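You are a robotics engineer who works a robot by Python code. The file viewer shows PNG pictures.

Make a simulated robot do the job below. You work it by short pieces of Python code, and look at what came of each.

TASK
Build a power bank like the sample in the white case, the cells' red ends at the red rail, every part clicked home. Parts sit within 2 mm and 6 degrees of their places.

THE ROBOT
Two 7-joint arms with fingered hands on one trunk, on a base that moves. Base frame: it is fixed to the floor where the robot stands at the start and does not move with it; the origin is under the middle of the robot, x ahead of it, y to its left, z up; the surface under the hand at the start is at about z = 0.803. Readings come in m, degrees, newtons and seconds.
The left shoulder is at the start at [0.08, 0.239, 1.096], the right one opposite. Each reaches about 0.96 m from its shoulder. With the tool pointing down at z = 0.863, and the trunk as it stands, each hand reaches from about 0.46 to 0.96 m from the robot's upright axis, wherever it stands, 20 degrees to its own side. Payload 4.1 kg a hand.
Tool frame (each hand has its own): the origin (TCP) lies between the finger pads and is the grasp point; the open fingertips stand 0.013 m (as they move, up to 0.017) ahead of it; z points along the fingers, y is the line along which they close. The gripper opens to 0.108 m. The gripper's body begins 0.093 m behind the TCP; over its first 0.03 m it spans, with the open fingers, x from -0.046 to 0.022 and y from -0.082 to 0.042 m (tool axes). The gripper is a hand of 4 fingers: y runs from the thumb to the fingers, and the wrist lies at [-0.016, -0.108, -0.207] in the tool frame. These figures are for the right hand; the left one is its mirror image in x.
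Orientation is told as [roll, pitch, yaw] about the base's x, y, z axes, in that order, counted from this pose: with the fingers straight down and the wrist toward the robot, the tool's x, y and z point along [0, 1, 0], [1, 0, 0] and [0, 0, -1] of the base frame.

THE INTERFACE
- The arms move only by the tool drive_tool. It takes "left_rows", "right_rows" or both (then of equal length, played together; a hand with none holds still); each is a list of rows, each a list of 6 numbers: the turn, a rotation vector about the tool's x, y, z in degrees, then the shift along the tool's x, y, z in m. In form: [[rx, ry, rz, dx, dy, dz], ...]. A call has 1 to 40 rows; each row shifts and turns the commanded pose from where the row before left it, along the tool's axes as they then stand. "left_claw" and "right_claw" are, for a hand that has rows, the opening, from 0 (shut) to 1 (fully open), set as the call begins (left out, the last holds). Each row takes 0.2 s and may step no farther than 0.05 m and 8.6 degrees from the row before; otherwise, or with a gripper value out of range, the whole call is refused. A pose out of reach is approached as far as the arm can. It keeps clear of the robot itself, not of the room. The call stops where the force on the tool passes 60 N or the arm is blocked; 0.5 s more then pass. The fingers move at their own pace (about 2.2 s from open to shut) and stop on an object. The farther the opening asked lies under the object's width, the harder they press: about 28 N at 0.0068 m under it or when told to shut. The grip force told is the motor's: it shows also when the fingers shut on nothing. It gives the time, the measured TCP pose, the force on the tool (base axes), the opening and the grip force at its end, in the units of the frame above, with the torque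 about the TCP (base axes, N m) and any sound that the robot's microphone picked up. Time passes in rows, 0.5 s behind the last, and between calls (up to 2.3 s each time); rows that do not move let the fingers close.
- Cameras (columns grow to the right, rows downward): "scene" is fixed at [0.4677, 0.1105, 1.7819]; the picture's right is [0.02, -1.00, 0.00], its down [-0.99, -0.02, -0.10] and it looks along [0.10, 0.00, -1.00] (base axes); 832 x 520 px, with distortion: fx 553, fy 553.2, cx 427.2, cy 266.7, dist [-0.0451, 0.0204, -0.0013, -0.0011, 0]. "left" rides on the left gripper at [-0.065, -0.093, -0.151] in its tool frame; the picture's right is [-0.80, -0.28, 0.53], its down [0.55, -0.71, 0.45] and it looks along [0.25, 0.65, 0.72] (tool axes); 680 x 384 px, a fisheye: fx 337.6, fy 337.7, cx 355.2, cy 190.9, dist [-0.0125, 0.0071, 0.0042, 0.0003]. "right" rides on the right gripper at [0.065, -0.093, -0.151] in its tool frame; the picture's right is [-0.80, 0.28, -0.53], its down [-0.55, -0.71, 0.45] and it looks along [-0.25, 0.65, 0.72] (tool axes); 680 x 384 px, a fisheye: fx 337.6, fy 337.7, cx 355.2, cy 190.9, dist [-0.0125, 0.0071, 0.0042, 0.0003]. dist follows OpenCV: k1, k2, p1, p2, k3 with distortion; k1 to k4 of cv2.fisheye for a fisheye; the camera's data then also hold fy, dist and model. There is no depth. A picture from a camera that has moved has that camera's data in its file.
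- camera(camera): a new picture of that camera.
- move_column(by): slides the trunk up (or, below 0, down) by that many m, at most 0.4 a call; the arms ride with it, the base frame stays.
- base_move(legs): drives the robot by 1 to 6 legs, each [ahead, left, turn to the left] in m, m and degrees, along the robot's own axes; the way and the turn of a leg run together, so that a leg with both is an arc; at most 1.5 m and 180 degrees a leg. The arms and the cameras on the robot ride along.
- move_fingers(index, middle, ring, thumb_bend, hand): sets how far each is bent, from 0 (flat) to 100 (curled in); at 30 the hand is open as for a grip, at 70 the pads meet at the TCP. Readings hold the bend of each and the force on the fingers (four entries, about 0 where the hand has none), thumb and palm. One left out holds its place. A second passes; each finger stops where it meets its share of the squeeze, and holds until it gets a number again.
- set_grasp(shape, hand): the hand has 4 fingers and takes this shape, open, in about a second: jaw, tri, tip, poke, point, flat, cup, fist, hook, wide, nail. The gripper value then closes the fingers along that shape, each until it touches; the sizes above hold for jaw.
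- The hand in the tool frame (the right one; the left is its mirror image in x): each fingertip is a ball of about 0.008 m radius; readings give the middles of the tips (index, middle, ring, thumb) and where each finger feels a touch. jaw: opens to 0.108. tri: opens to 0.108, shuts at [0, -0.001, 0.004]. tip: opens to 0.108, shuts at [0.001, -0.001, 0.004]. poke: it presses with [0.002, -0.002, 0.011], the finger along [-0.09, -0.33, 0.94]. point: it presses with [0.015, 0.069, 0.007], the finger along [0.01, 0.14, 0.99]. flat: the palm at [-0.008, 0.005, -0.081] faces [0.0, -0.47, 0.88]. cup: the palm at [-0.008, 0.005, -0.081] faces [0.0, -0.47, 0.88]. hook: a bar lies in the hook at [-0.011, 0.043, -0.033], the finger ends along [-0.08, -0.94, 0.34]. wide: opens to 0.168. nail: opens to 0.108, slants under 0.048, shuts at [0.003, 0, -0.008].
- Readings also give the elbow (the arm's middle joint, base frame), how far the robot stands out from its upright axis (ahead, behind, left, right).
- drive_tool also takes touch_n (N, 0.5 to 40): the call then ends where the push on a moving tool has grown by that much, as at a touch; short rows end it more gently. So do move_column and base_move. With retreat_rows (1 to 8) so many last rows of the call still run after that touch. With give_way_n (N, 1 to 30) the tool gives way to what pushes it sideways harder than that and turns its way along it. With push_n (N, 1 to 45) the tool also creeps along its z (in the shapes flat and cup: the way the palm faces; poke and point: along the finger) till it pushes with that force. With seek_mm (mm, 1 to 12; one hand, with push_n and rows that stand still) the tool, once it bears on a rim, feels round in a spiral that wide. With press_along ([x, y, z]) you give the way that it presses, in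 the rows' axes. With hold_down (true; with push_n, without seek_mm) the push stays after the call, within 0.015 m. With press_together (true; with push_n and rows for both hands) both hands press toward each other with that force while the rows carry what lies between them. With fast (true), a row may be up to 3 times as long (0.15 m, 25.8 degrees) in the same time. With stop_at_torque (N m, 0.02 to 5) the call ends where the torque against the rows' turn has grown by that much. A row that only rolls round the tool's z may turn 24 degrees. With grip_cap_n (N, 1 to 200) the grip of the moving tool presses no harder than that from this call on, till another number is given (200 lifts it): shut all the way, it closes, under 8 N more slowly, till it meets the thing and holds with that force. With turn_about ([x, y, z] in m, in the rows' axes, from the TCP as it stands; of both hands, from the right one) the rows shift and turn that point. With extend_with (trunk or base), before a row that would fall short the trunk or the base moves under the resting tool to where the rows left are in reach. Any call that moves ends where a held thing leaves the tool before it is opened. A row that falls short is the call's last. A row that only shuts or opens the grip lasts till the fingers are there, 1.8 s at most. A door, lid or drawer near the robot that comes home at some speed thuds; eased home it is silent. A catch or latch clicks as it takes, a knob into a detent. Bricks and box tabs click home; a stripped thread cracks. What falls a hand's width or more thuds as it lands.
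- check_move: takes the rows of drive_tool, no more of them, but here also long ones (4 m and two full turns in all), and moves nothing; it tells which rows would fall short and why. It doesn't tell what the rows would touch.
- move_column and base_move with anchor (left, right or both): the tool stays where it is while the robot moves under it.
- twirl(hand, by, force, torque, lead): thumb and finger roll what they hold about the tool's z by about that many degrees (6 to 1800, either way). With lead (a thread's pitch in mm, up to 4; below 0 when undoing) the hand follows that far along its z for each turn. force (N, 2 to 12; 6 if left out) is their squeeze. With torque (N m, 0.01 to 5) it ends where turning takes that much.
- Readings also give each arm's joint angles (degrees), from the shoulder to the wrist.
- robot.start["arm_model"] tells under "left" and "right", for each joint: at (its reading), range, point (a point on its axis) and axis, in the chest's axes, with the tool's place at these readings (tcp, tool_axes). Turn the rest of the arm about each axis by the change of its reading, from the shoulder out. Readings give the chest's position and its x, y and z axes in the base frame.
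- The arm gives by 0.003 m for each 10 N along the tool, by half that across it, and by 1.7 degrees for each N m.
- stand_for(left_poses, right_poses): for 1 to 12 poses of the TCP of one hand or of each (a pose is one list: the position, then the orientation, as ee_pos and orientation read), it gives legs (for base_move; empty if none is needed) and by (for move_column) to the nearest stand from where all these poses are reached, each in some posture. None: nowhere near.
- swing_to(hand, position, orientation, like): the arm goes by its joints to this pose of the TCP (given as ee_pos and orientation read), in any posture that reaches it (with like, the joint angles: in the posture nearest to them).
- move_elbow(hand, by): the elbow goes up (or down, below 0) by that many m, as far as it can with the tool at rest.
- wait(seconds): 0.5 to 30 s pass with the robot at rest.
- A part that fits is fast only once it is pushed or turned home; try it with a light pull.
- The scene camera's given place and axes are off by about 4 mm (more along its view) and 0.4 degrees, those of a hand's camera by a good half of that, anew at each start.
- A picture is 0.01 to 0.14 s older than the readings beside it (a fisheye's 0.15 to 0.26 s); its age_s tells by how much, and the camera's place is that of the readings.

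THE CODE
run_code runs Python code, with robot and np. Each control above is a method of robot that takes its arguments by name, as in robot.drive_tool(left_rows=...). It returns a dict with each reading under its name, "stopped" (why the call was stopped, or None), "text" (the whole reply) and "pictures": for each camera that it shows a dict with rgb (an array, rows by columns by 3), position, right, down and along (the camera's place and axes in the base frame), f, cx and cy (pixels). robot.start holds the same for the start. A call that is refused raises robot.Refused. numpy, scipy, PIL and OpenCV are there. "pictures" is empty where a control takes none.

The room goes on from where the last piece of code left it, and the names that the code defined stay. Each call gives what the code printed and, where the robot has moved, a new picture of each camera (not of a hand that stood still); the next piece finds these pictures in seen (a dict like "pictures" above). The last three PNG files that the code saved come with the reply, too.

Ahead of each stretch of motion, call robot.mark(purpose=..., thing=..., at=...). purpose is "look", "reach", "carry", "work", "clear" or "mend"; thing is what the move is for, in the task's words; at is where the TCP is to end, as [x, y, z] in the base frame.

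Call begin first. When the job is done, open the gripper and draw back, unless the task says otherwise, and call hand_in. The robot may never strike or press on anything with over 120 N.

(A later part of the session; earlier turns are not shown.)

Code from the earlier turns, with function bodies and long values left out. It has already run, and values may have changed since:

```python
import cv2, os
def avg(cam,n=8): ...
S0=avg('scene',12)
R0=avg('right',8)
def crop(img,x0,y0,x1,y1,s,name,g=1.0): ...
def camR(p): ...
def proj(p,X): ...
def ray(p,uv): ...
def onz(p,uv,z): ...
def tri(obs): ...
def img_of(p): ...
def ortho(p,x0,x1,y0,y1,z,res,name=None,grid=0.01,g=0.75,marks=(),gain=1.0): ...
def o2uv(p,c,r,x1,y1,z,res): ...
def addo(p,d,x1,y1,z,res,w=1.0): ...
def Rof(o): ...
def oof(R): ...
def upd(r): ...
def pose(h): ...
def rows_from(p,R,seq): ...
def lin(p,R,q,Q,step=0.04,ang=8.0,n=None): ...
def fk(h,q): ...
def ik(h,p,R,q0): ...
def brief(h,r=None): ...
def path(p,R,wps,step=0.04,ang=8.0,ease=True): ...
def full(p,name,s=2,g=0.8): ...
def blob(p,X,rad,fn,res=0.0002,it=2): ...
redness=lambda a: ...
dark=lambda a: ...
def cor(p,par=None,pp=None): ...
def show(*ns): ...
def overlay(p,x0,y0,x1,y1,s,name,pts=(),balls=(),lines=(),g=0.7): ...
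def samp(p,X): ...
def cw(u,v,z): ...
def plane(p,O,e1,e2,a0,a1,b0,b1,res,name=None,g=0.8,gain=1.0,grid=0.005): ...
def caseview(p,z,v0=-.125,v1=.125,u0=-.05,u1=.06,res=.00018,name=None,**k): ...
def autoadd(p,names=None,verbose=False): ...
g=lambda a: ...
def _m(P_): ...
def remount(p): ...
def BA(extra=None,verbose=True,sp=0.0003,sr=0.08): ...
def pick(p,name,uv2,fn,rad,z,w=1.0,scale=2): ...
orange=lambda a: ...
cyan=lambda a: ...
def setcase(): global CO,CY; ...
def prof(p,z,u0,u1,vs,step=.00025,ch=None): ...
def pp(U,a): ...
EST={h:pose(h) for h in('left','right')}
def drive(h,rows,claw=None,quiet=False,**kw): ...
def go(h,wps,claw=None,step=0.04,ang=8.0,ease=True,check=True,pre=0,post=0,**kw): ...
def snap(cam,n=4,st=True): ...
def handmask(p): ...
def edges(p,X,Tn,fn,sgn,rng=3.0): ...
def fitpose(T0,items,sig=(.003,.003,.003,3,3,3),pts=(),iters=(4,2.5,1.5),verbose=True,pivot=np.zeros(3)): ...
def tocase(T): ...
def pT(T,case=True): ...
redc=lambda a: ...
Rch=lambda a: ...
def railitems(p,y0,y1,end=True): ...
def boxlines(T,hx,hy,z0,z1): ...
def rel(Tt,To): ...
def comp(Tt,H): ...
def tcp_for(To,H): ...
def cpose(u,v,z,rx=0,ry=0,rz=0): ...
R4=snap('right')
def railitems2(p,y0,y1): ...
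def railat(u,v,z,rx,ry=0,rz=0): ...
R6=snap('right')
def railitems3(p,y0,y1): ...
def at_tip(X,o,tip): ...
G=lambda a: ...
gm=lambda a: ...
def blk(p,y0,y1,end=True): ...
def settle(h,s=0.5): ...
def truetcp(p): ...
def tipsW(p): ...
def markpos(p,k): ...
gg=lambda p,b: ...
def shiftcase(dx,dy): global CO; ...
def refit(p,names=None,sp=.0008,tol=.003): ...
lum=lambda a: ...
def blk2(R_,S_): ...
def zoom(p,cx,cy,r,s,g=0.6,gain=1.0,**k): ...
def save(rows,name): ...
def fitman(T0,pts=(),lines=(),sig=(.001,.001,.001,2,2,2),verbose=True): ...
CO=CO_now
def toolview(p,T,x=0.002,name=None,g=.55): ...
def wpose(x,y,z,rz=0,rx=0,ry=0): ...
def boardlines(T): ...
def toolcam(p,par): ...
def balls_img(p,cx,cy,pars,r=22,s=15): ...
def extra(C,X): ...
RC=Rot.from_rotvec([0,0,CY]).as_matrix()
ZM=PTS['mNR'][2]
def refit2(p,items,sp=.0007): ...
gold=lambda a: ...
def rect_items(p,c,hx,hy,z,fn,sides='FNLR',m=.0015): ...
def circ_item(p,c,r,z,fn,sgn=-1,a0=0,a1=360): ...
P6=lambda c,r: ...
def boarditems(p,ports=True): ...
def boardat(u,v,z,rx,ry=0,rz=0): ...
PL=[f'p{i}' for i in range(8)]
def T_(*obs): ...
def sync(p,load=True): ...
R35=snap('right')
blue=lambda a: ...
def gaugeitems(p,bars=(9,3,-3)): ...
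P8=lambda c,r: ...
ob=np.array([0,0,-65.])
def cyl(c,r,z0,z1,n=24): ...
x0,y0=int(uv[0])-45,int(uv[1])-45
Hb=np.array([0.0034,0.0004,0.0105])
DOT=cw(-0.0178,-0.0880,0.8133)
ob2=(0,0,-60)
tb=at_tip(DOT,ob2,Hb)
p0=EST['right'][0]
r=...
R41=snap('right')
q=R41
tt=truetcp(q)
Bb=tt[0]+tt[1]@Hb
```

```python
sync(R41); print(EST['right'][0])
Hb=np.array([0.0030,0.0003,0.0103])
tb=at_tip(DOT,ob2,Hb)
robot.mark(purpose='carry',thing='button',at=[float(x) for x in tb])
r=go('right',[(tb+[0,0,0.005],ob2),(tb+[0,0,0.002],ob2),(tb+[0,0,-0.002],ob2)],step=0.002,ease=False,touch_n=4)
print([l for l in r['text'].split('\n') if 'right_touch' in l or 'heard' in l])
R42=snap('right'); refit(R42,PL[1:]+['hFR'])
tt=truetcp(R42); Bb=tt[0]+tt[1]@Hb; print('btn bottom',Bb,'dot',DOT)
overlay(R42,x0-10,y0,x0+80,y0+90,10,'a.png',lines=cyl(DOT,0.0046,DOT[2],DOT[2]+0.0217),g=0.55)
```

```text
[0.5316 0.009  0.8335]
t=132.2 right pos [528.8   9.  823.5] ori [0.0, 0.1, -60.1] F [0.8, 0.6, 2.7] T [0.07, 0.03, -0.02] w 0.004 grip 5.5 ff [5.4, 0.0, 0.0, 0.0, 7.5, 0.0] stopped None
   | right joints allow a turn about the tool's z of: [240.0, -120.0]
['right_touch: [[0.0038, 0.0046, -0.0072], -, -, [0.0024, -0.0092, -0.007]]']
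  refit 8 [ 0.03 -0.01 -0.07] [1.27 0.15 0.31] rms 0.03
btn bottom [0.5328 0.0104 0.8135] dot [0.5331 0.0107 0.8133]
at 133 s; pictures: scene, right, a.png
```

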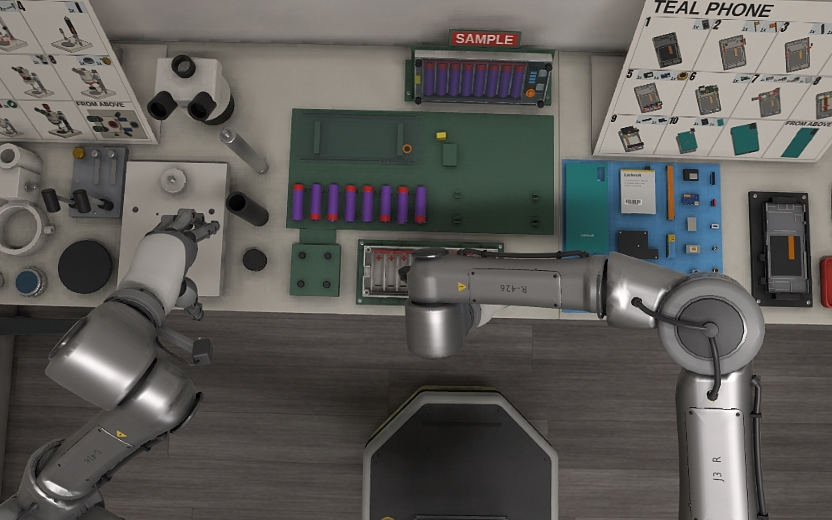

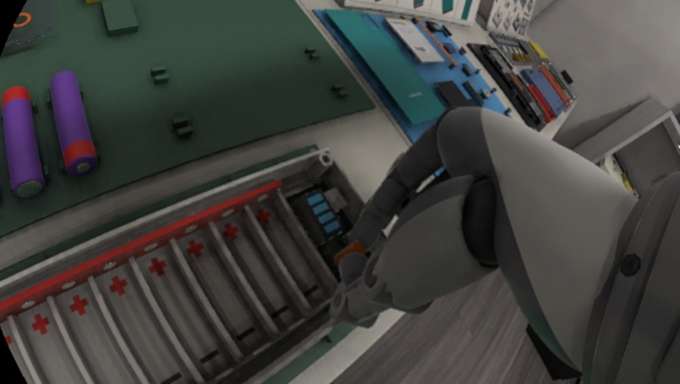

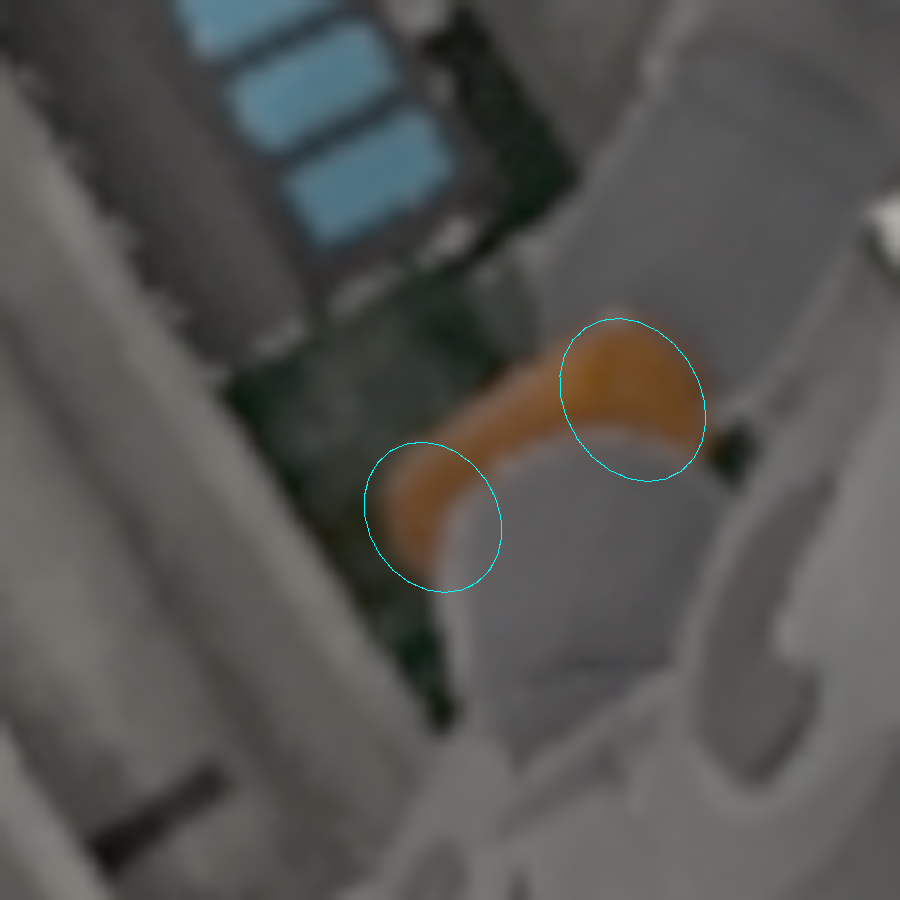

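```python
print(EST['right'][0])
ob3=(0,0,-72)
tb3=at_tip(DOT,ob3,Hb)
robot.mark(purpose='work',thing='button',at=[float(x) for x in tb3])
r=go('right',[(tb3+[0,0,-0.0015],ob3),(tb3+[0,0,-0.003],ob3)],step=0.002,ang=4,ease=False,touch_n=4)
print([l for l in r['text'].split('\n') if 'right_touch' in l or 'heard' in l])
R43=snap('right'); refit(R43,PL[1:]+['hFR'])
tt=truetcp(R43); Bb=tt[0]+tt[1]@Hb; print('btn bottom',Bb,'dot',DOT)
overlay(R43,x0-10,y0,x0+80,y0+90,10,'a.png',lines=cyl(DOT,0.0046,DOT[2],DOT[2]+0.0217),g=0.55)
```

```text
[0.5304 0.0095 0.8216]
t=134.0 right pos [526.8  10.4 822.3] ori [-0.2, 0.1, -71.8] F [0.8, 0.3, 2.3] T [-0.01, -0.01, -0.02] w 0.0035 grip 5.3 ff [6.1, 0.0, 0.0, 0.0, 5.8, 0.0] stopped None
   | right joints allow a turn about the tool's z of: [210.0, -130.0]
['right_touch: [[0.0045, 0.0053, -0.0076], -, -, [0.0027, -0.0054, -0.0077]]']
  refit 7 [ 0.03  0.01 -0.08] [ 2.55 -1.54  0.11] rms 0.12
btn bottom [0.5324 0.0095 0.8121] dot [0.5331 0.0107 0.8133]
at 134 s; pictures: scene, right, a.png
```

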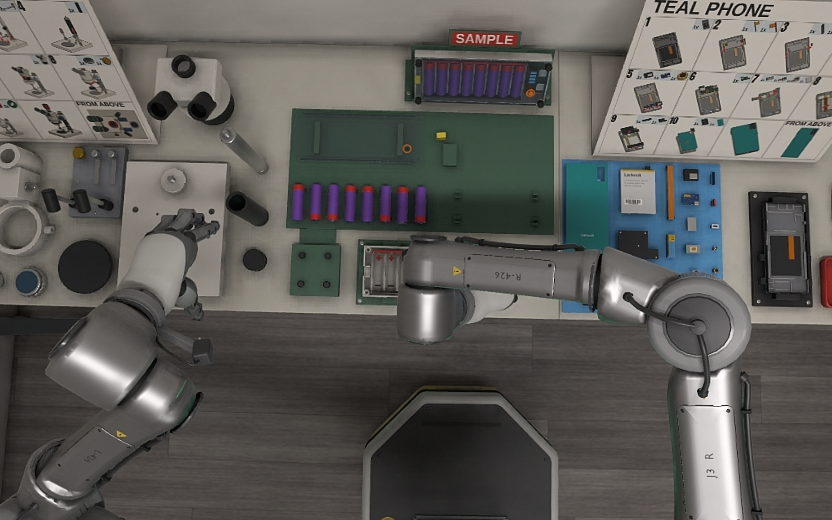

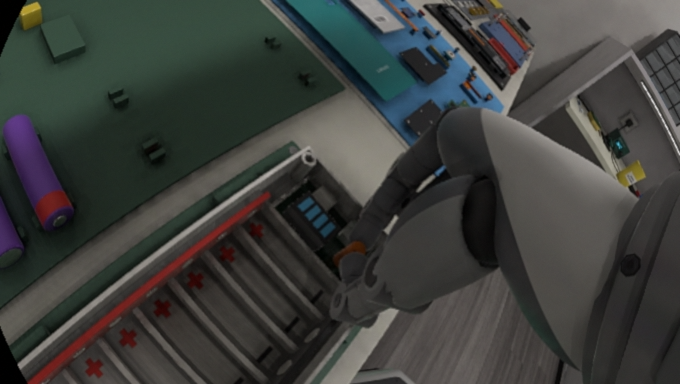

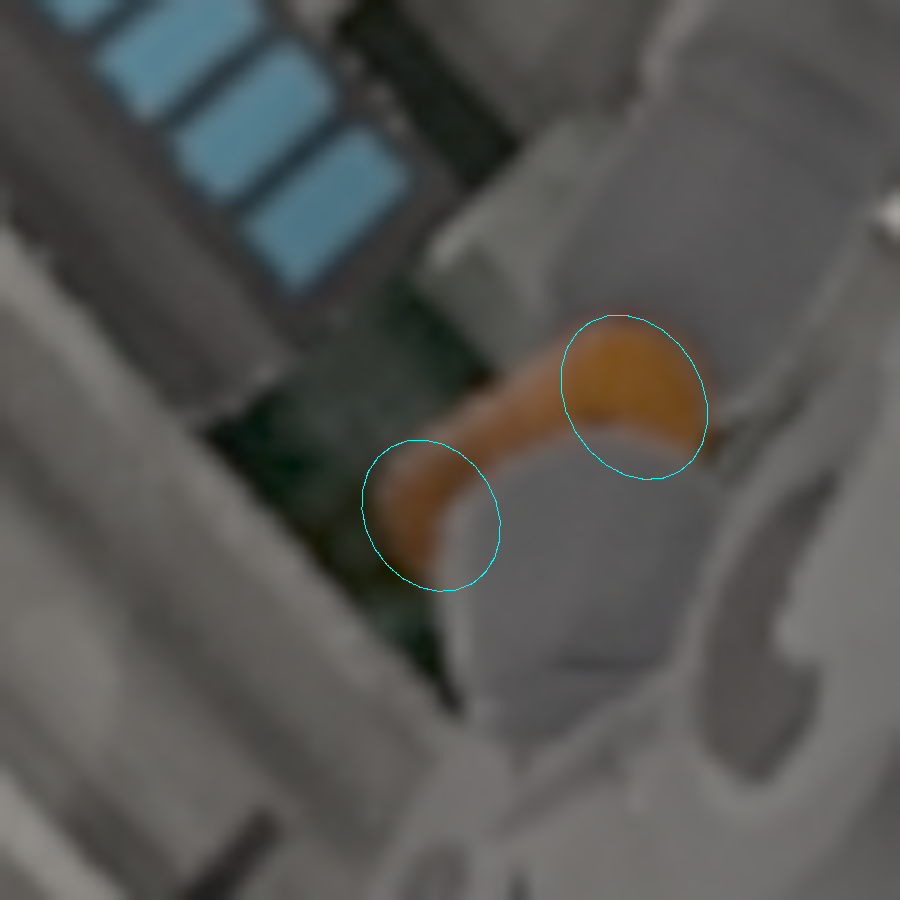

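```python
r=go('right',[(tb3+[0,0,-0.0055],ob3)],step=0.001,ease=False,touch_n=5)
print([l for l in r['text'].split('\n') if 'right_touch' in l or 'heard' in l or 'right_fingertips' in l])
R44=snap('right'); refit(R44,PL[1:]+['hFR'])
tt=truetcp(R44); Bb=tt[0]+tt[1]@Hb; print('btn bottom',Bb,'dot',DOT)
overlay(R44,x0-10,y0,x0+80,y0+90,10,'a.png',lines=cyl(DOT,0.0046,DOT[2],DOT[2]+0.0217),g=0.55)
```

```text
t=135.9 right pos [527.1  10.5 822.2] ori [-0.2, 0.0, -71.7] F [1.3, -0.7, 0.2] T [-0.06, 0.01, -0.01] w 0.0032 grip 5.9 ff [6.6, 0.1, 0.1, 0.1, 5.7, 0.0] stopped stopped in row 3 (right hand): the force on the tool changed by as much as was asked; the commanded pose now lies on the row's line, as far along as the tool got
   | right joints allow a turn about the tool's z of: [210.0, -130.0]
   | heard: snap
   | stopped in row 3 (right hand): the force on the tool changed by as much as was asked; the commanded pose now lies on the row's line, as far along as the tool got
['right_fingertips: [[0.003, 0.01, -0.0069], [-0.0089, -0.0022, -0.0625], [-0.0266, -0.0052, -0.07], [0.002, -0.0105, -0.0096]]', 'right_touch: [[0.0043, 0.006, -0.0069], -, -, [0.0013, -0.006, -0.0083]]', 'heard: snap']
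  refit 7 [ 0.02  0.01 -0.1 ] [ 2.61 -1.46 -0.03] rms 0.07
btn bottom [0.5326 0.0097 0.8119] dot [0.5331 0.0107 0.8133]
at 136 s; pictures: scene, a.png
```

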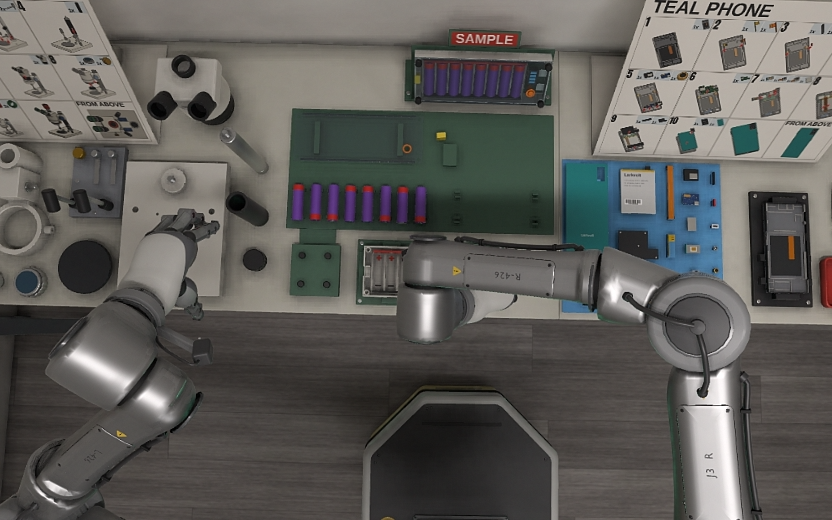

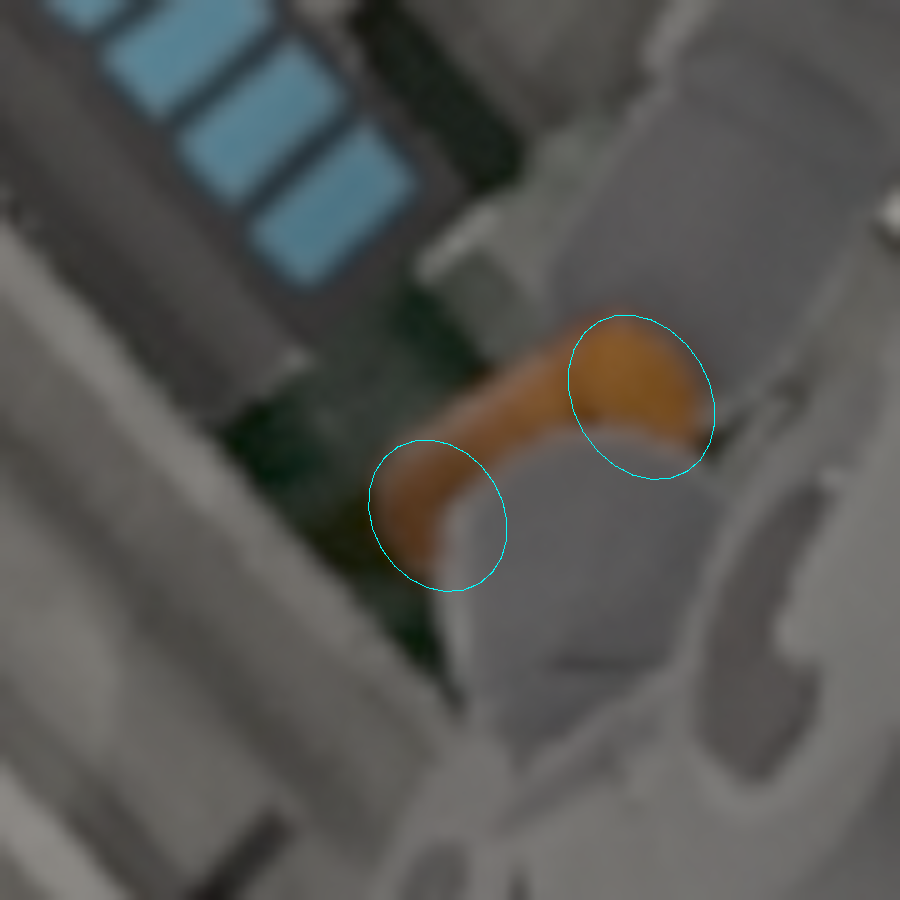

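```python
from PIL import Image
def tile(items,name,r=30,s=5,g=0.6,cols=4):
    ims=[]
    for p,X in items:
        uv=proj(p,np.array(X)); 
        img=p['f32'] if 'f32' in p else p['rgb'].astype(np.float32)
        H,W=img.shape[:2]
        if not (0<=uv[0]<W and 0<=uv[1]<H): continue
        M=np.float32([[s,0,-(uv[0]-r)*s],[0,s,-(uv[1]-r)*s]])
        o=cv2.warpAffine(img,M,(2*r*s,2*r*s),flags=cv2.INTER_CUBIC)
        ims.append((255*(np.clip(o,0,255)/255)**g).astype(np.uint8))
    while len(ims)%cols: ims.append(np.zeros_like(ims[0]))
    Image.fromarray(np.vstack([np.hstack(ims[i:i+cols]) for i in range(0,len(ims),cols)])).save(name)
allR={k:v for k,v in globals().items() if k[0] in 'RSL' and k[1:].isdigit() and isinstance(v,dict) and 'rgb' in v}
def rank(X,n=12):
    out=[]
    for k,p in allR.items():
        uv=proj(p,np.array(X)); H,W=p['rgb'].shape[:2]
        d=np.array(X)-np.array(p['position'])
        if 10<uv[0]<W-10 and 10<uv[1]<H-10 and d@np.array(p['along'])>0: out.append((round(float(np.linalg.norm(d)),3),k,np.round(d/np.linalg.norm(d),2).tolist(),np.round(uv).tolist()))
    return sorted(out)[:n]
import cv2
XL=[0.7999,0.0823,0.811]
for o in rank(XL,40): print(o)
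XS=cw(0,0.111,0.82)
print()
for o in rank(XS,40): print(o)
```

```text
(0.16, 'R39', [0.27, 0.04, -0.96], [93.0, 277.0])
(0.16, 'R40', [0.27, 0.04, -0.96], [93.0, 277.0])
(0.179, 'R38', [0.24, 0.04, -0.97], [99.0, 289.0])
(0.181, 'R34', [0.53, -0.0, -0.85], [250.0, 189.0])
(0.21, 'R26', [0.7, 0.29, -0.66], [185.0, 12.0])
(0.237, 'R28', [0.66, 0.44, -0.61], [181.0, 35.0])
(0.245, 'R27', [0.59, 0.43, -0.68], [172.0, 65.0])
(0.256, 'R29', [0.61, 0.42, -0.68], [171.0, 65.0])
(0.266, 'R14', [0.77, 0.17, -0.61], [247.0, 80.0])
(0.266, 'R22', [0.53, 0.42, -0.74], [169.0, 94.0])
(0.29, 'R3', [0.84, 0.16, -0.52], [294.0, 32.0])
(0.292, 'R43', [0.82, -0.13, -0.55], [30.0, 12.0])
(0.292, 'R44', [0.82, -0.13, -0.55], [30.0, 12.0])
(0.308, 'R2', [0.8, 0.16, -0.58], [280.0, 56.0])
(0.354, 'R9', [0.87, -0.22, -0.44], [378.0, 93.0])
(0.355, 'R10', [0.87, -0.22, -0.44], [377.0, 94.0])
(0.356, 'R11', [0.87, -0.23, -0.44], [380.0, 95.0])
(0.363, 'R4', [0.84, -0.26, -0.49], [400.0, 105.0])
(0.363, 'R6', [0.86, -0.28, -0.43], [393.0, 105.0])
(0.363, 'R7', [0.86, -0.27, -0.42], [394.0, 103.0])
(0.364, 'R13', [0.85, -0.25, -0.46], [420.0, 100.0])
(0.364, 'R33', [0.91, 0.02, -0.41], [340.0, 17.0])
(0.364, 'R8', [0.86, -0.27, -0.43], [392.0, 103.0])
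(0.365, 'R5', [0.86, -0.27, -0.44], [391.0, 106.0])
(0.369, 'R12', [0.84, -0.24, -0.48], [413.0, 106.0])
(0.37, 'R35', [0.89, 0.01, -0.46], [348.0, 31.0])
(0.376, 'R32', [0.91, -0.0, -0.42], [341.0, 22.0])
(0.377, 'R31', [0.91, -0.0, -0.42], [340.0, 24.0])
(0.382, 'R30', [0.89, -0.0, -0.45], [331.0, 29.0])
(0.385, 'R1', [0.83, 0.04, -0.56], [321.0, 68.0])
(0.391, 'R36', [0.88, 0.14, -0.45], [329.0, 70.0])
(0.391, 'R37', [0.88, 0.17, -0.44], [330.0, 73.0])
(0.401, 'R21', [0.87, -0.23, -0.44], [450.0, 55.0])
(0.402, 'R20', [0.86, -0.23, -0.45], [449.0, 57.0])
(0.421, 'R17', [0.89, -0.24, -0.38], [400.0, 67.0])
(0.421, 'R18', [0.89, -0.24, -0.38], [403.0, 66.0])
(0.422, 'R16', [0.89, -0.24, -0.39], [400.0, 71.0])
(0.422, 'R19', [0.89, -0.24, -0.38], [401.0, 67.0])
(0.428, 'R15', [0.89, -0.24, -0.39], [395.0, 83.0])
(0.571, 'R0', [0.57, 0.31, -0.76], [182.0, 107.0])

(0.162, 'R6', [0.41, 0.16, -0.9], [134.0, 199.0])
(0.163, 'R7', [0.41, 0.18, -0.89], [135.0, 197.0])
(0.164, 'R8', [0.41, 0.18, -0.89], [133.0, 197.0])
(0.166, 'R11', [0.38, 0.28, -0.88], [100.0, 183.0])
(0.166, 'R5', [0.4, 0.17, -0.9], [132.0, 199.0])
(0.167, 'R9', [0.37, 0.3, -0.88], [93.0, 180.0])
(0.168, 'R10', [0.37, 0.29, -0.88], [95.0, 181.0])
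(0.174, 'R13', [0.37, 0.21, -0.91], [159.0, 204.0])
(0.18, 'R4', [0.31, 0.19, -0.93], [133.0, 204.0])
(0.184, 'R12', [0.35, 0.2, -0.92], [158.0, 212.0])
(0.2, 'R21', [0.5, 0.17, -0.85], [225.0, 125.0])
(0.201, 'R17', [0.64, 0.13, -0.75], [204.0, 115.0])
(0.201, 'R18', [0.65, 0.13, -0.75], [207.0, 116.0])
(0.201, 'R19', [0.65, 0.13, -0.75], [206.0, 118.0])
(0.202, 'R20', [0.5, 0.17, -0.85], [225.0, 128.0])
(0.203, 'R16', [0.64, 0.13, -0.76], [203.0, 120.0])
(0.21, 'R15', [0.64, 0.12, -0.76], [202.0, 127.0])
(0.213, 'R33', [0.4, 0.63, -0.66], [35.0, 42.0])
(0.217, 'R32', [0.43, 0.58, -0.69], [53.0, 49.0])
(0.218, 'R31', [0.43, 0.58, -0.69], [54.0, 52.0])
(0.223, 'R35', [0.37, 0.59, -0.72], [57.0, 87.0])
(0.227, 'R30', [0.41, 0.56, -0.72], [51.0, 68.0])
(0.262, 'R1', [0.27, 0.55, -0.79], [52.0, 136.0])
(0.266, 'R36', [0.37, 0.68, -0.63], [77.0, 171.0])
(0.272, 'R37', [0.36, 0.72, -0.6], [82.0, 183.0])
(0.395, 'L0', [0.28, -0.35, -0.89], [604.0, 192.0])
(0.395, 'L15', [0.28, -0.35, -0.89], [604.0, 192.0])
(0.395, 'L4', [0.28, -0.35, -0.89], [604.0, 192.0])
(0.395, 'L5', [0.28, -0.35, -0.89], [604.0, 192.0])
(0.395, 'L6', [0.28, -0.35, -0.89], [604.0, 192.0])
(0.395, 'L8', [0.28, -0.35, -0.89], [604.0, 192.0])
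(0.528, 'R0', [0.15, 0.58, -0.8], [16.0, 165.0])
(0.971, 'S0', [0.09, 0.1, -0.99], [372.0, 271.0])
(0.971, 'S15', [0.09, 0.1, -0.99], [372.0, 271.0])
(0.971, 'S16', [0.09, 0.1, -0.99], [372.0, 271.0])
(0.971, 'S17', [0.09, 0.1, -0.99], [372.0, 271.0])
(0.971, 'S18', [0.09, 0.1, -0.99], [372.0, 271.0])
(0.971, 'S19', [0.09, 0.1, -0.99], [372.0, 271.0])
(0.971, 'S4', [0.09, 0.1, -0.99], [372.0, 271.0])
(0.971, 'S5', [0.09, 0.1, -0.99], [372.0, 271.0])
at 136 s; pictures: none, as the robot has not moved
```

```python
tile([(allR[k],XL) for k in ['R39','R38','R34','R26','R27','R22','R14','R43']],'a.png',r=26,s=7)
tile([(allR[k],XS) for k in ['R6','R11','R13','R17','R33','R35']],'b.png',r=40,s=6,cols=3)
# sample lamp
uv=np.array([417,79]); 
XSL=onz(S0,uv,0.86); print(XSL)
for o in rank(XSL,12): print(o)
tile([(allR[k[1]],XSL) for k in rank(XSL,8)],'c.png',r=45,s=4)
```

```text
[0.886  0.1371 0.86  ]
(0.412, 'R4', [0.95, -0.09, -0.31], [407.0, 16.0])
(0.415, 'R13', [0.96, -0.09, -0.28], [418.0, 12.0])
(0.415, 'R6', [0.96, -0.11, -0.25], [396.0, 17.0])
(0.416, 'R5', [0.96, -0.11, -0.26], [396.0, 19.0])
(0.416, 'R7', [0.96, -0.11, -0.25], [396.0, 16.0])
(0.416, 'R8', [0.96, -0.1, -0.26], [394.0, 16.0])
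(0.419, 'R12', [0.95, -0.08, -0.31], [413.0, 18.0])
(0.61, 'R0', [0.68, 0.38, -0.63], [194.0, 44.0])
(1.013, 'S0', [0.41, 0.03, -0.91], [417.0, 79.0])
(1.013, 'S15', [0.41, 0.03, -0.91], [417.0, 79.0])
(1.013, 'S16', [0.41, 0.03, -0.91], [417.0, 79.0])
(1.013, 'S17', [0.41, 0.03, -0.91], [417.0, 79.0])
at 136 s; pictures: a.png, b.png, c.png
```

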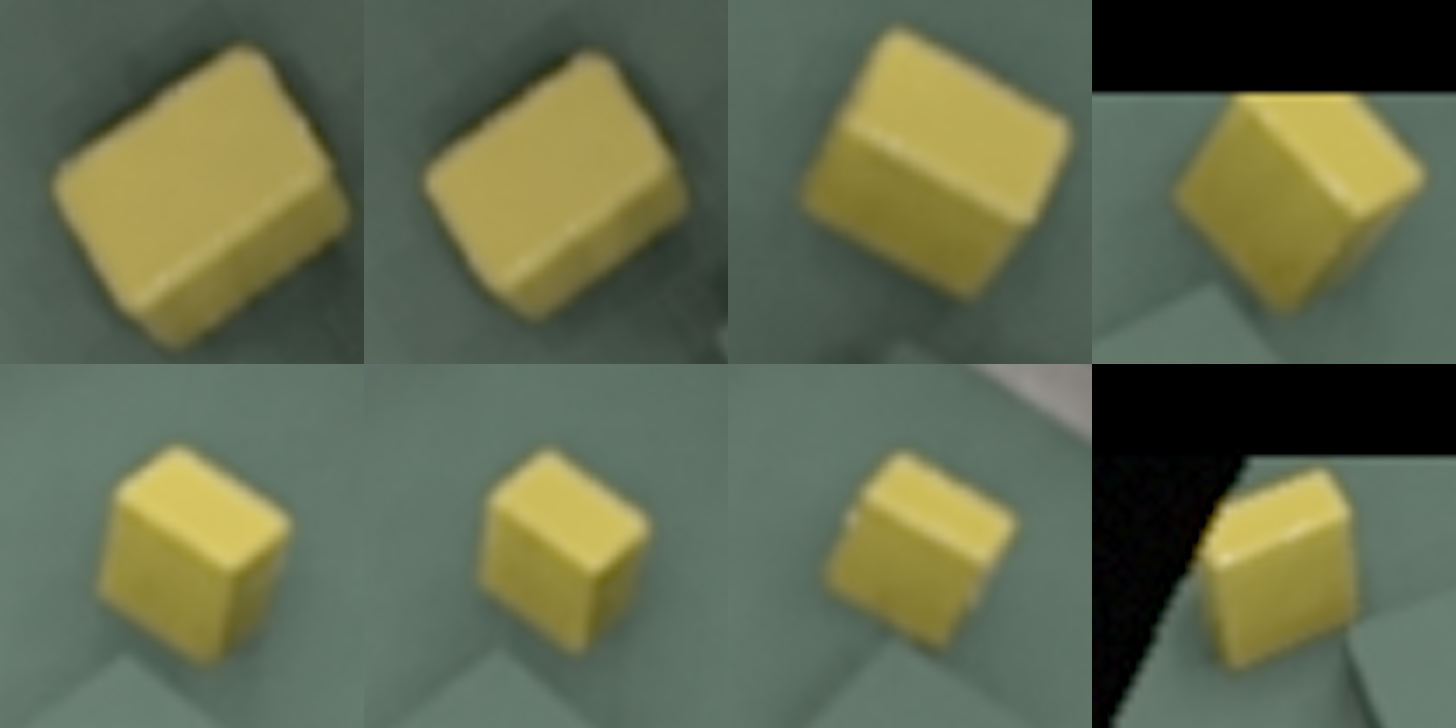

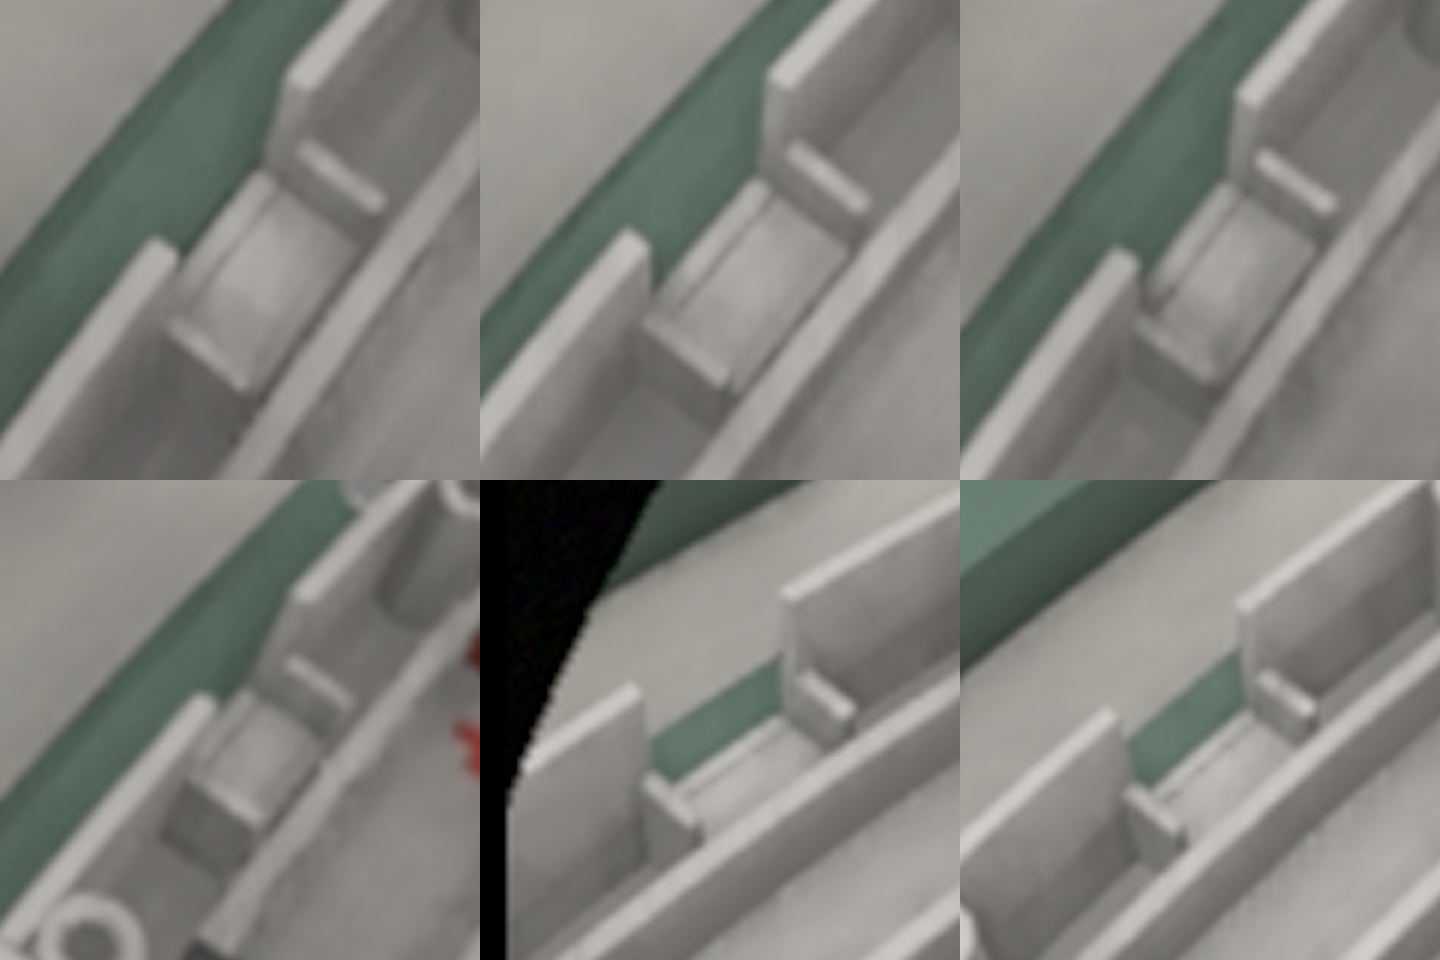

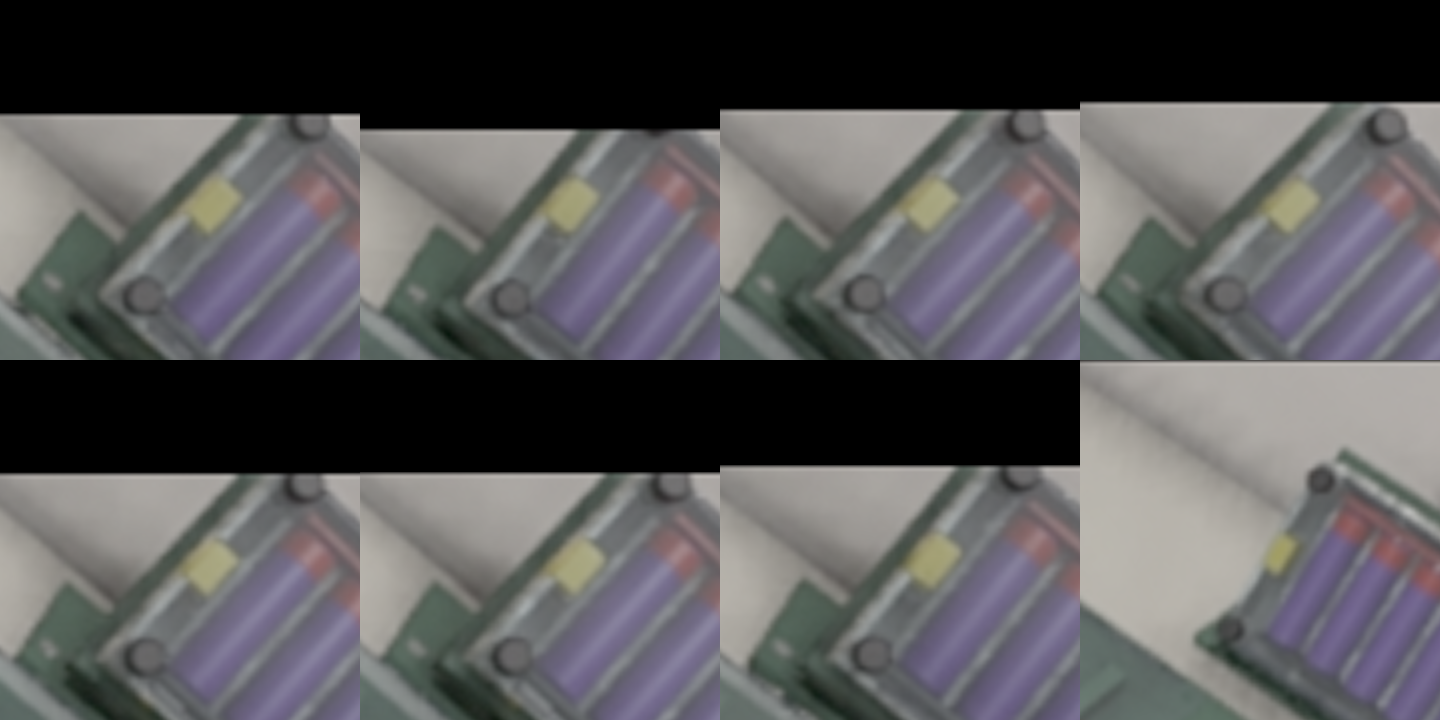

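```python
def tuv(p,X,a,b,r,s): 
    return proj(p,np.array(X))-r+np.array([a,b])/s
def incase(X):
    d=RC.T@(np.array(X)-np.array([CO[0],CO[1],0])); return d*1000
picks={'farO':[(287,75),(1236-960,602-480)],'farI':[(303,90),(1248-960,612-480)],'nearO':[(160,238),(1106-960,708-480)],'nearI':[(178,255),(1117-960,720-480)],
'ribF0':[(305,150),(1268-960,678-480)],'ribF1':[(380,208),(1312-960,712-480)],'ribN0':[(172,322),(1133-960,790-480)],'ribN1':[(245,390),(1180-960,836-480)],'sillFO':[(257,172),(1243-960,712-480)]}
for k,(a,b) in picks.items():
    res=tri([(R6,tuv(R6,XS,*a,40,6)),(R35,tuv(R35,XS,*b,40,6))])
    X=res[0] if isinstance(res,tuple) else res
    print(k,np.round(incase(X),1), res[1] if isinstance(res,tuple) else '')
def tile_lines(items,name,lines,r=30,s=5,g=0.6,cols=4):
    ims=[]
    for p,X in items:
        uv=proj(p,np.array(X)); img=p['f32'] if 'f32' in p else p['rgb'].astype(np.float32)
        M=np.float32([[s,0,-(uv[0]-r)*s],[0,s,-(uv[1]-r)*s]])
        o=cv2.warpAffine(img,M,(2*r*s,2*r*s),flags=cv2.INTER_CUBIC)
        o=np.ascontiguousarray((255*(np.clip(o,0,255)/255)**g).astype(np.uint8))
        LL=lines(p) if callable(lines) else lines
        for A,B in LL:
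            P=np.array([(proj(p,np.array(A)+(np.array(B)-np.array(A))*t)-uv+r)*s for t in np.linspace(0,1,5)])
            cv2.polylines(o,[np.round(P*16).astype(np.int32)],False,(0,255,255),1,cv2.LINE_AA,4)
        ims.append(o)
    while len(ims)%cols: ims.append(np.zeros_like(ims[0]))
    Image.fromarray(np.vstack([np.hstack(ims[i:i+cols]) for i in range(0,len(ims),cols)])).save(name)
Tl=wpose(0.7999,0.0823,ZM,4.5)
tile_lines([(allR[k],XL) for k in ['R39','R38','R34','R26','R27','R22','R14','R43']],'a.png',boxlines(Tl,0.00515,0.0079,0,0.0153),r=26,s=7)
```

```text
farO [  9.6 115.  826.6] [array([-0.8,  1. ]), array([ 0.6, -0.8])]
farI [  9.8 113.4 826. ] [array([-0.7,  0.9]), array([ 0.6, -0.7])]
nearO [ -7.8 114.6 827. ] [array([-1.1,  1.5]), array([ 0.9, -1.1])]
nearI [ -7.8 112.8 826.5] [array([-1.1,  1.5]), array([ 0.9, -1.1])]
ribF0 [ 10.3 111.8 817.3] [array([-0.7,  0.9]), array([ 0.6, -0.7])]
ribF1 [ 10.  103.9 817.9] [array([-0.7,  0.9]), array([ 0.6, -0.7])]
ribN0 [ -8.5 111.8 817.8] [array([-0.8,  1. ]), array([ 0.7, -0.8])]
ribN1 [ -8.6 104.3 816.3] [array([-0.6,  0.8]), array([ 0.5, -0.6])]
sillFO [  8.6 114.8 811.9] [array([-0.9,  1.1]), array([ 0.7, -0.9])]
at 136 s; pictures: a.png
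```

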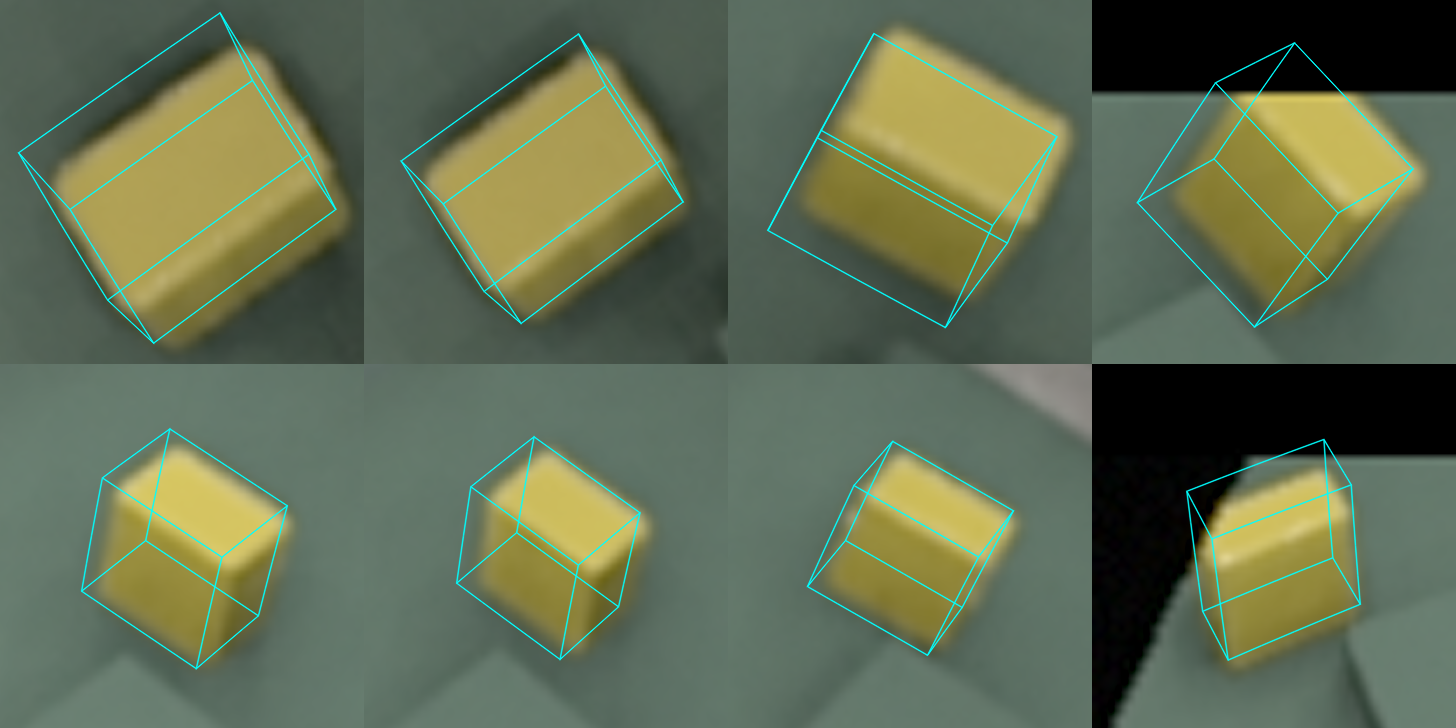

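```python
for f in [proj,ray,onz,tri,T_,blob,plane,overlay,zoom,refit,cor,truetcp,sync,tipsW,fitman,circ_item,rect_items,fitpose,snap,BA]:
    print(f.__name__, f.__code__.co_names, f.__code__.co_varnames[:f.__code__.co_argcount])
def tile_lines(items,name,lines=(),r=30,s=5,g=0.6,cols=4,pts=()):
    ims=[]
    for p,X in items:
        c=cor(p)
        uv=proj(c,np.array(X)); img=p['f32'] if 'f32' in p else p['rgb'].astype(np.float32)
        M=np.float32([[s,0,-(uv[0]-r)*s],[0,s,-(uv[1]-r)*s]])
        o=cv2.warpAffine(img,M,(2*r*s,2*r*s),flags=cv2.INTER_CUBIC)
        o=np.ascontiguousarray((255*(np.clip(o,0,255)/255)**g).astype(np.uint8))
        LL=lines(p) if callable(lines) else lines
        for A,B in LL:
            P=np.array([(proj(c,np.array(A)+(np.array(B)-np.array(A))*t)-uv+r)*s for t in np.linspace(0,1,5)])
            cv2.polylines(o,[np.round(P*16).astype(np.int32)],False,(0,255,255),1,cv2.LINE_AA,4)
        for Q in pts:
            P=(proj(c,np.array(Q))-uv+r)*s; cv2.drawMarker(o,(int(round(P[0])),int(round(P[1]))),(255,0,255),cv2.MARKER_CROSS,9,1)
        ims.append(o)
    cols=min(cols,len(ims))
    while len(ims)%cols: ims.append(np.zeros_like(ims[0]))
    Image.fromarray(np.vstack([np.hstack(ims[i:i+cols]) for i in range(0,len(ims),cols)])).save(name)
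for k,(a,b) in picks.items():
    res=tri([(cor(R6),tuv(R6,XS,*a,40,6)),(cor(R35),tuv(R35,XS,*b,40,6))])
    print(k,np.round(incase(res[0]),1), res[1])
tile_lines([(allR[k],XL) for k in ['R39','R38','R34','R26','R27','R22','R14','R43']],'a.png',boxlines(Tl,0.00515,0.0079,0,0.0153),r=26,s=7)
```

```text
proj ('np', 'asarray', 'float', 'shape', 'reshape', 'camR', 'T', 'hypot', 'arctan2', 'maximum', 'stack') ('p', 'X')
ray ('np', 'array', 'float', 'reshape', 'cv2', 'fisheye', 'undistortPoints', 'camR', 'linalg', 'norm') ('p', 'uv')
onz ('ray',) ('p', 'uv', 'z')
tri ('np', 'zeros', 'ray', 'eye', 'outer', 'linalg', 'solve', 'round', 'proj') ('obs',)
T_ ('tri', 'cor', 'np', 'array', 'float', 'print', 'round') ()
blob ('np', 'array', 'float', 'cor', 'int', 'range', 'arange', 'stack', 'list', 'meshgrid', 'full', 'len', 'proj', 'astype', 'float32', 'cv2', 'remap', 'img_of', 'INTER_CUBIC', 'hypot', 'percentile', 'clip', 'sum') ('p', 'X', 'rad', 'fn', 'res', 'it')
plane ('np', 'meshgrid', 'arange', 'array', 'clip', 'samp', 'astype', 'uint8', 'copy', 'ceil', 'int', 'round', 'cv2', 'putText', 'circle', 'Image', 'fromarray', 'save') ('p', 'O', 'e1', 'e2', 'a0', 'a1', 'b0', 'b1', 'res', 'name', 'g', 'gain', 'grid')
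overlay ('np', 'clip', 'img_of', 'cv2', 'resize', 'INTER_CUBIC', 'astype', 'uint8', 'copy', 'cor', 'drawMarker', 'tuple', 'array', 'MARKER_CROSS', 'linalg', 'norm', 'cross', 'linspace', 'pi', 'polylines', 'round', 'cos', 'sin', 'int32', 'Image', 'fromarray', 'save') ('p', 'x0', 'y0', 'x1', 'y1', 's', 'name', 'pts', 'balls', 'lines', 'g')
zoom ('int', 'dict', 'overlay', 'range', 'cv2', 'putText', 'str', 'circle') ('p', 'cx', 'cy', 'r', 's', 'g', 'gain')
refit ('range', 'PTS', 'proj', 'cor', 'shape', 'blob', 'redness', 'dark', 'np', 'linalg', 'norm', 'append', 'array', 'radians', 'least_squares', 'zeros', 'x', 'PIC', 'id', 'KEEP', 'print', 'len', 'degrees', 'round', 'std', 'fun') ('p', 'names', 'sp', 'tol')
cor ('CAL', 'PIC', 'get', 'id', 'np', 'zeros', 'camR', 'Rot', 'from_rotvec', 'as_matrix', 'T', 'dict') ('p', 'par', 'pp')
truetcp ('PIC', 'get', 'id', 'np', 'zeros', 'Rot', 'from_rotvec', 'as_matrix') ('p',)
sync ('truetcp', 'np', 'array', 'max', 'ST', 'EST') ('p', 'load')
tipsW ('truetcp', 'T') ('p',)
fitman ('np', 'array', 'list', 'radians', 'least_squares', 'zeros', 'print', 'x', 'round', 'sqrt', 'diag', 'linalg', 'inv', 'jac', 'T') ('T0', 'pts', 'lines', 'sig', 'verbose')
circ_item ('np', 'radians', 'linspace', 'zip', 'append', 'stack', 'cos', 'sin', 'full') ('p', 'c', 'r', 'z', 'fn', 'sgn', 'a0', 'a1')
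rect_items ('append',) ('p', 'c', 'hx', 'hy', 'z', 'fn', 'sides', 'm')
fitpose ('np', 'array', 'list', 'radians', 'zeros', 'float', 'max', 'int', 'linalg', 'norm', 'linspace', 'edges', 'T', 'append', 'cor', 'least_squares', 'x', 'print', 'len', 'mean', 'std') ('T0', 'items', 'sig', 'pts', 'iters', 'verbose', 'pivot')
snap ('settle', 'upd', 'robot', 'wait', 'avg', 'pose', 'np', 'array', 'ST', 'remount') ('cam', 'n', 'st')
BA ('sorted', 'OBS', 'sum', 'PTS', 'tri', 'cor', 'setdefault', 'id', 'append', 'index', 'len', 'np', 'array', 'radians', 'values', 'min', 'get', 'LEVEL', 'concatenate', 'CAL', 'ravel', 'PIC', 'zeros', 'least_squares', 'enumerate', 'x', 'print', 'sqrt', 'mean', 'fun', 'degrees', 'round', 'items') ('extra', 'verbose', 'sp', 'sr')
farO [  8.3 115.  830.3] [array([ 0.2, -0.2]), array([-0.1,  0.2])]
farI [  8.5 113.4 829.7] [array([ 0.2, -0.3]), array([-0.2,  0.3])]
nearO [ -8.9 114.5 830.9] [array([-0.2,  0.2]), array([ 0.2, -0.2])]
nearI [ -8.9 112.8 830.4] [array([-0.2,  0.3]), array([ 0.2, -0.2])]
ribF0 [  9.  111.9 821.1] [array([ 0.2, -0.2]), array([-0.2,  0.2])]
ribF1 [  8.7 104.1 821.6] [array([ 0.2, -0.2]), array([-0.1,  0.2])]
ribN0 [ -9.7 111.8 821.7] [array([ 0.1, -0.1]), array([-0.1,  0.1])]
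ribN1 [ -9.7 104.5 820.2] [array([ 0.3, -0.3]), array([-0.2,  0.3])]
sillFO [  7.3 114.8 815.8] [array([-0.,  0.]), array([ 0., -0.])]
at 136 s; pictures: a.png
```

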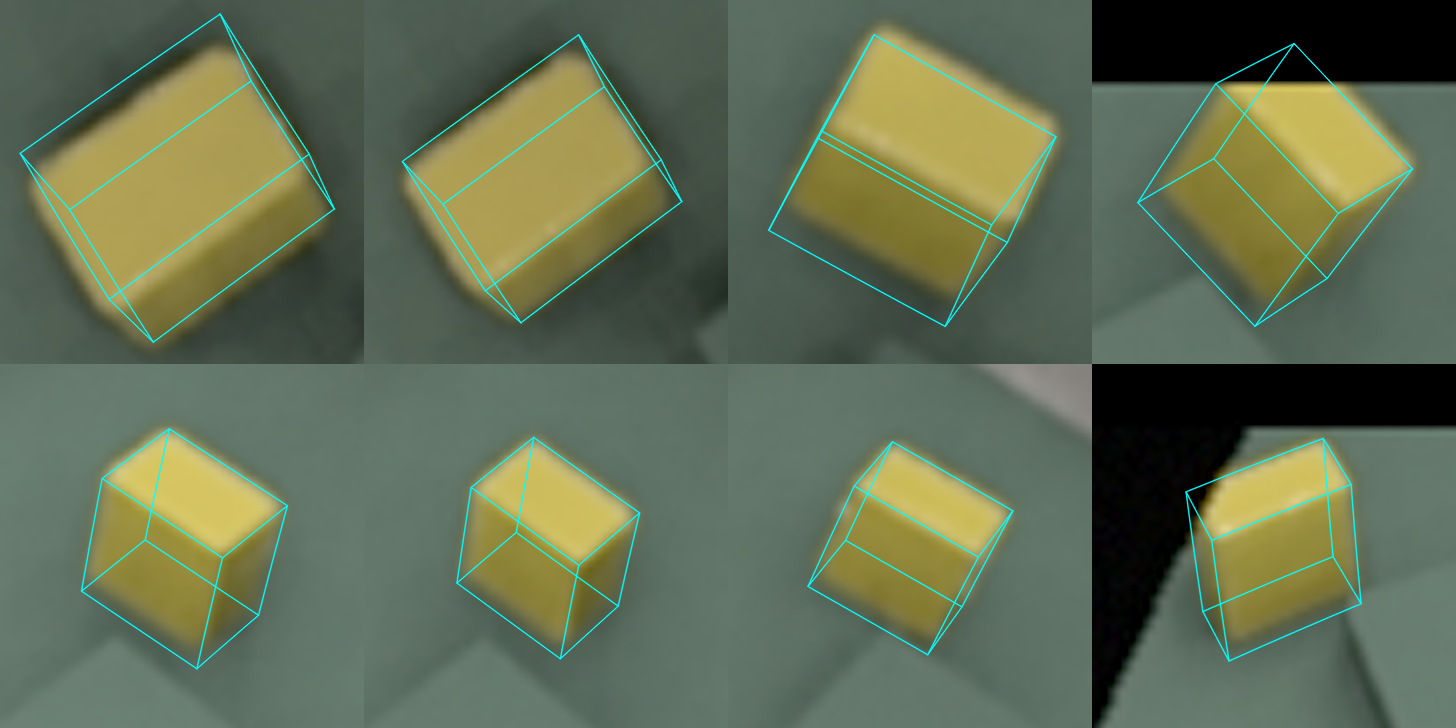

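```python
for k in ['R4','R13','R12']:
    pass
crop(img_of(R4),360,0,560,130,7,'a.png',g=0.7)
crop(img_of(S0),400,40,570,120,8,'b.png',g=0.7)
crop(img_of(R0),150,10,330,110,8,'c.png',g=0.7)
```

```text
at 136 s; pictures: a.png, b.png, c.png
```

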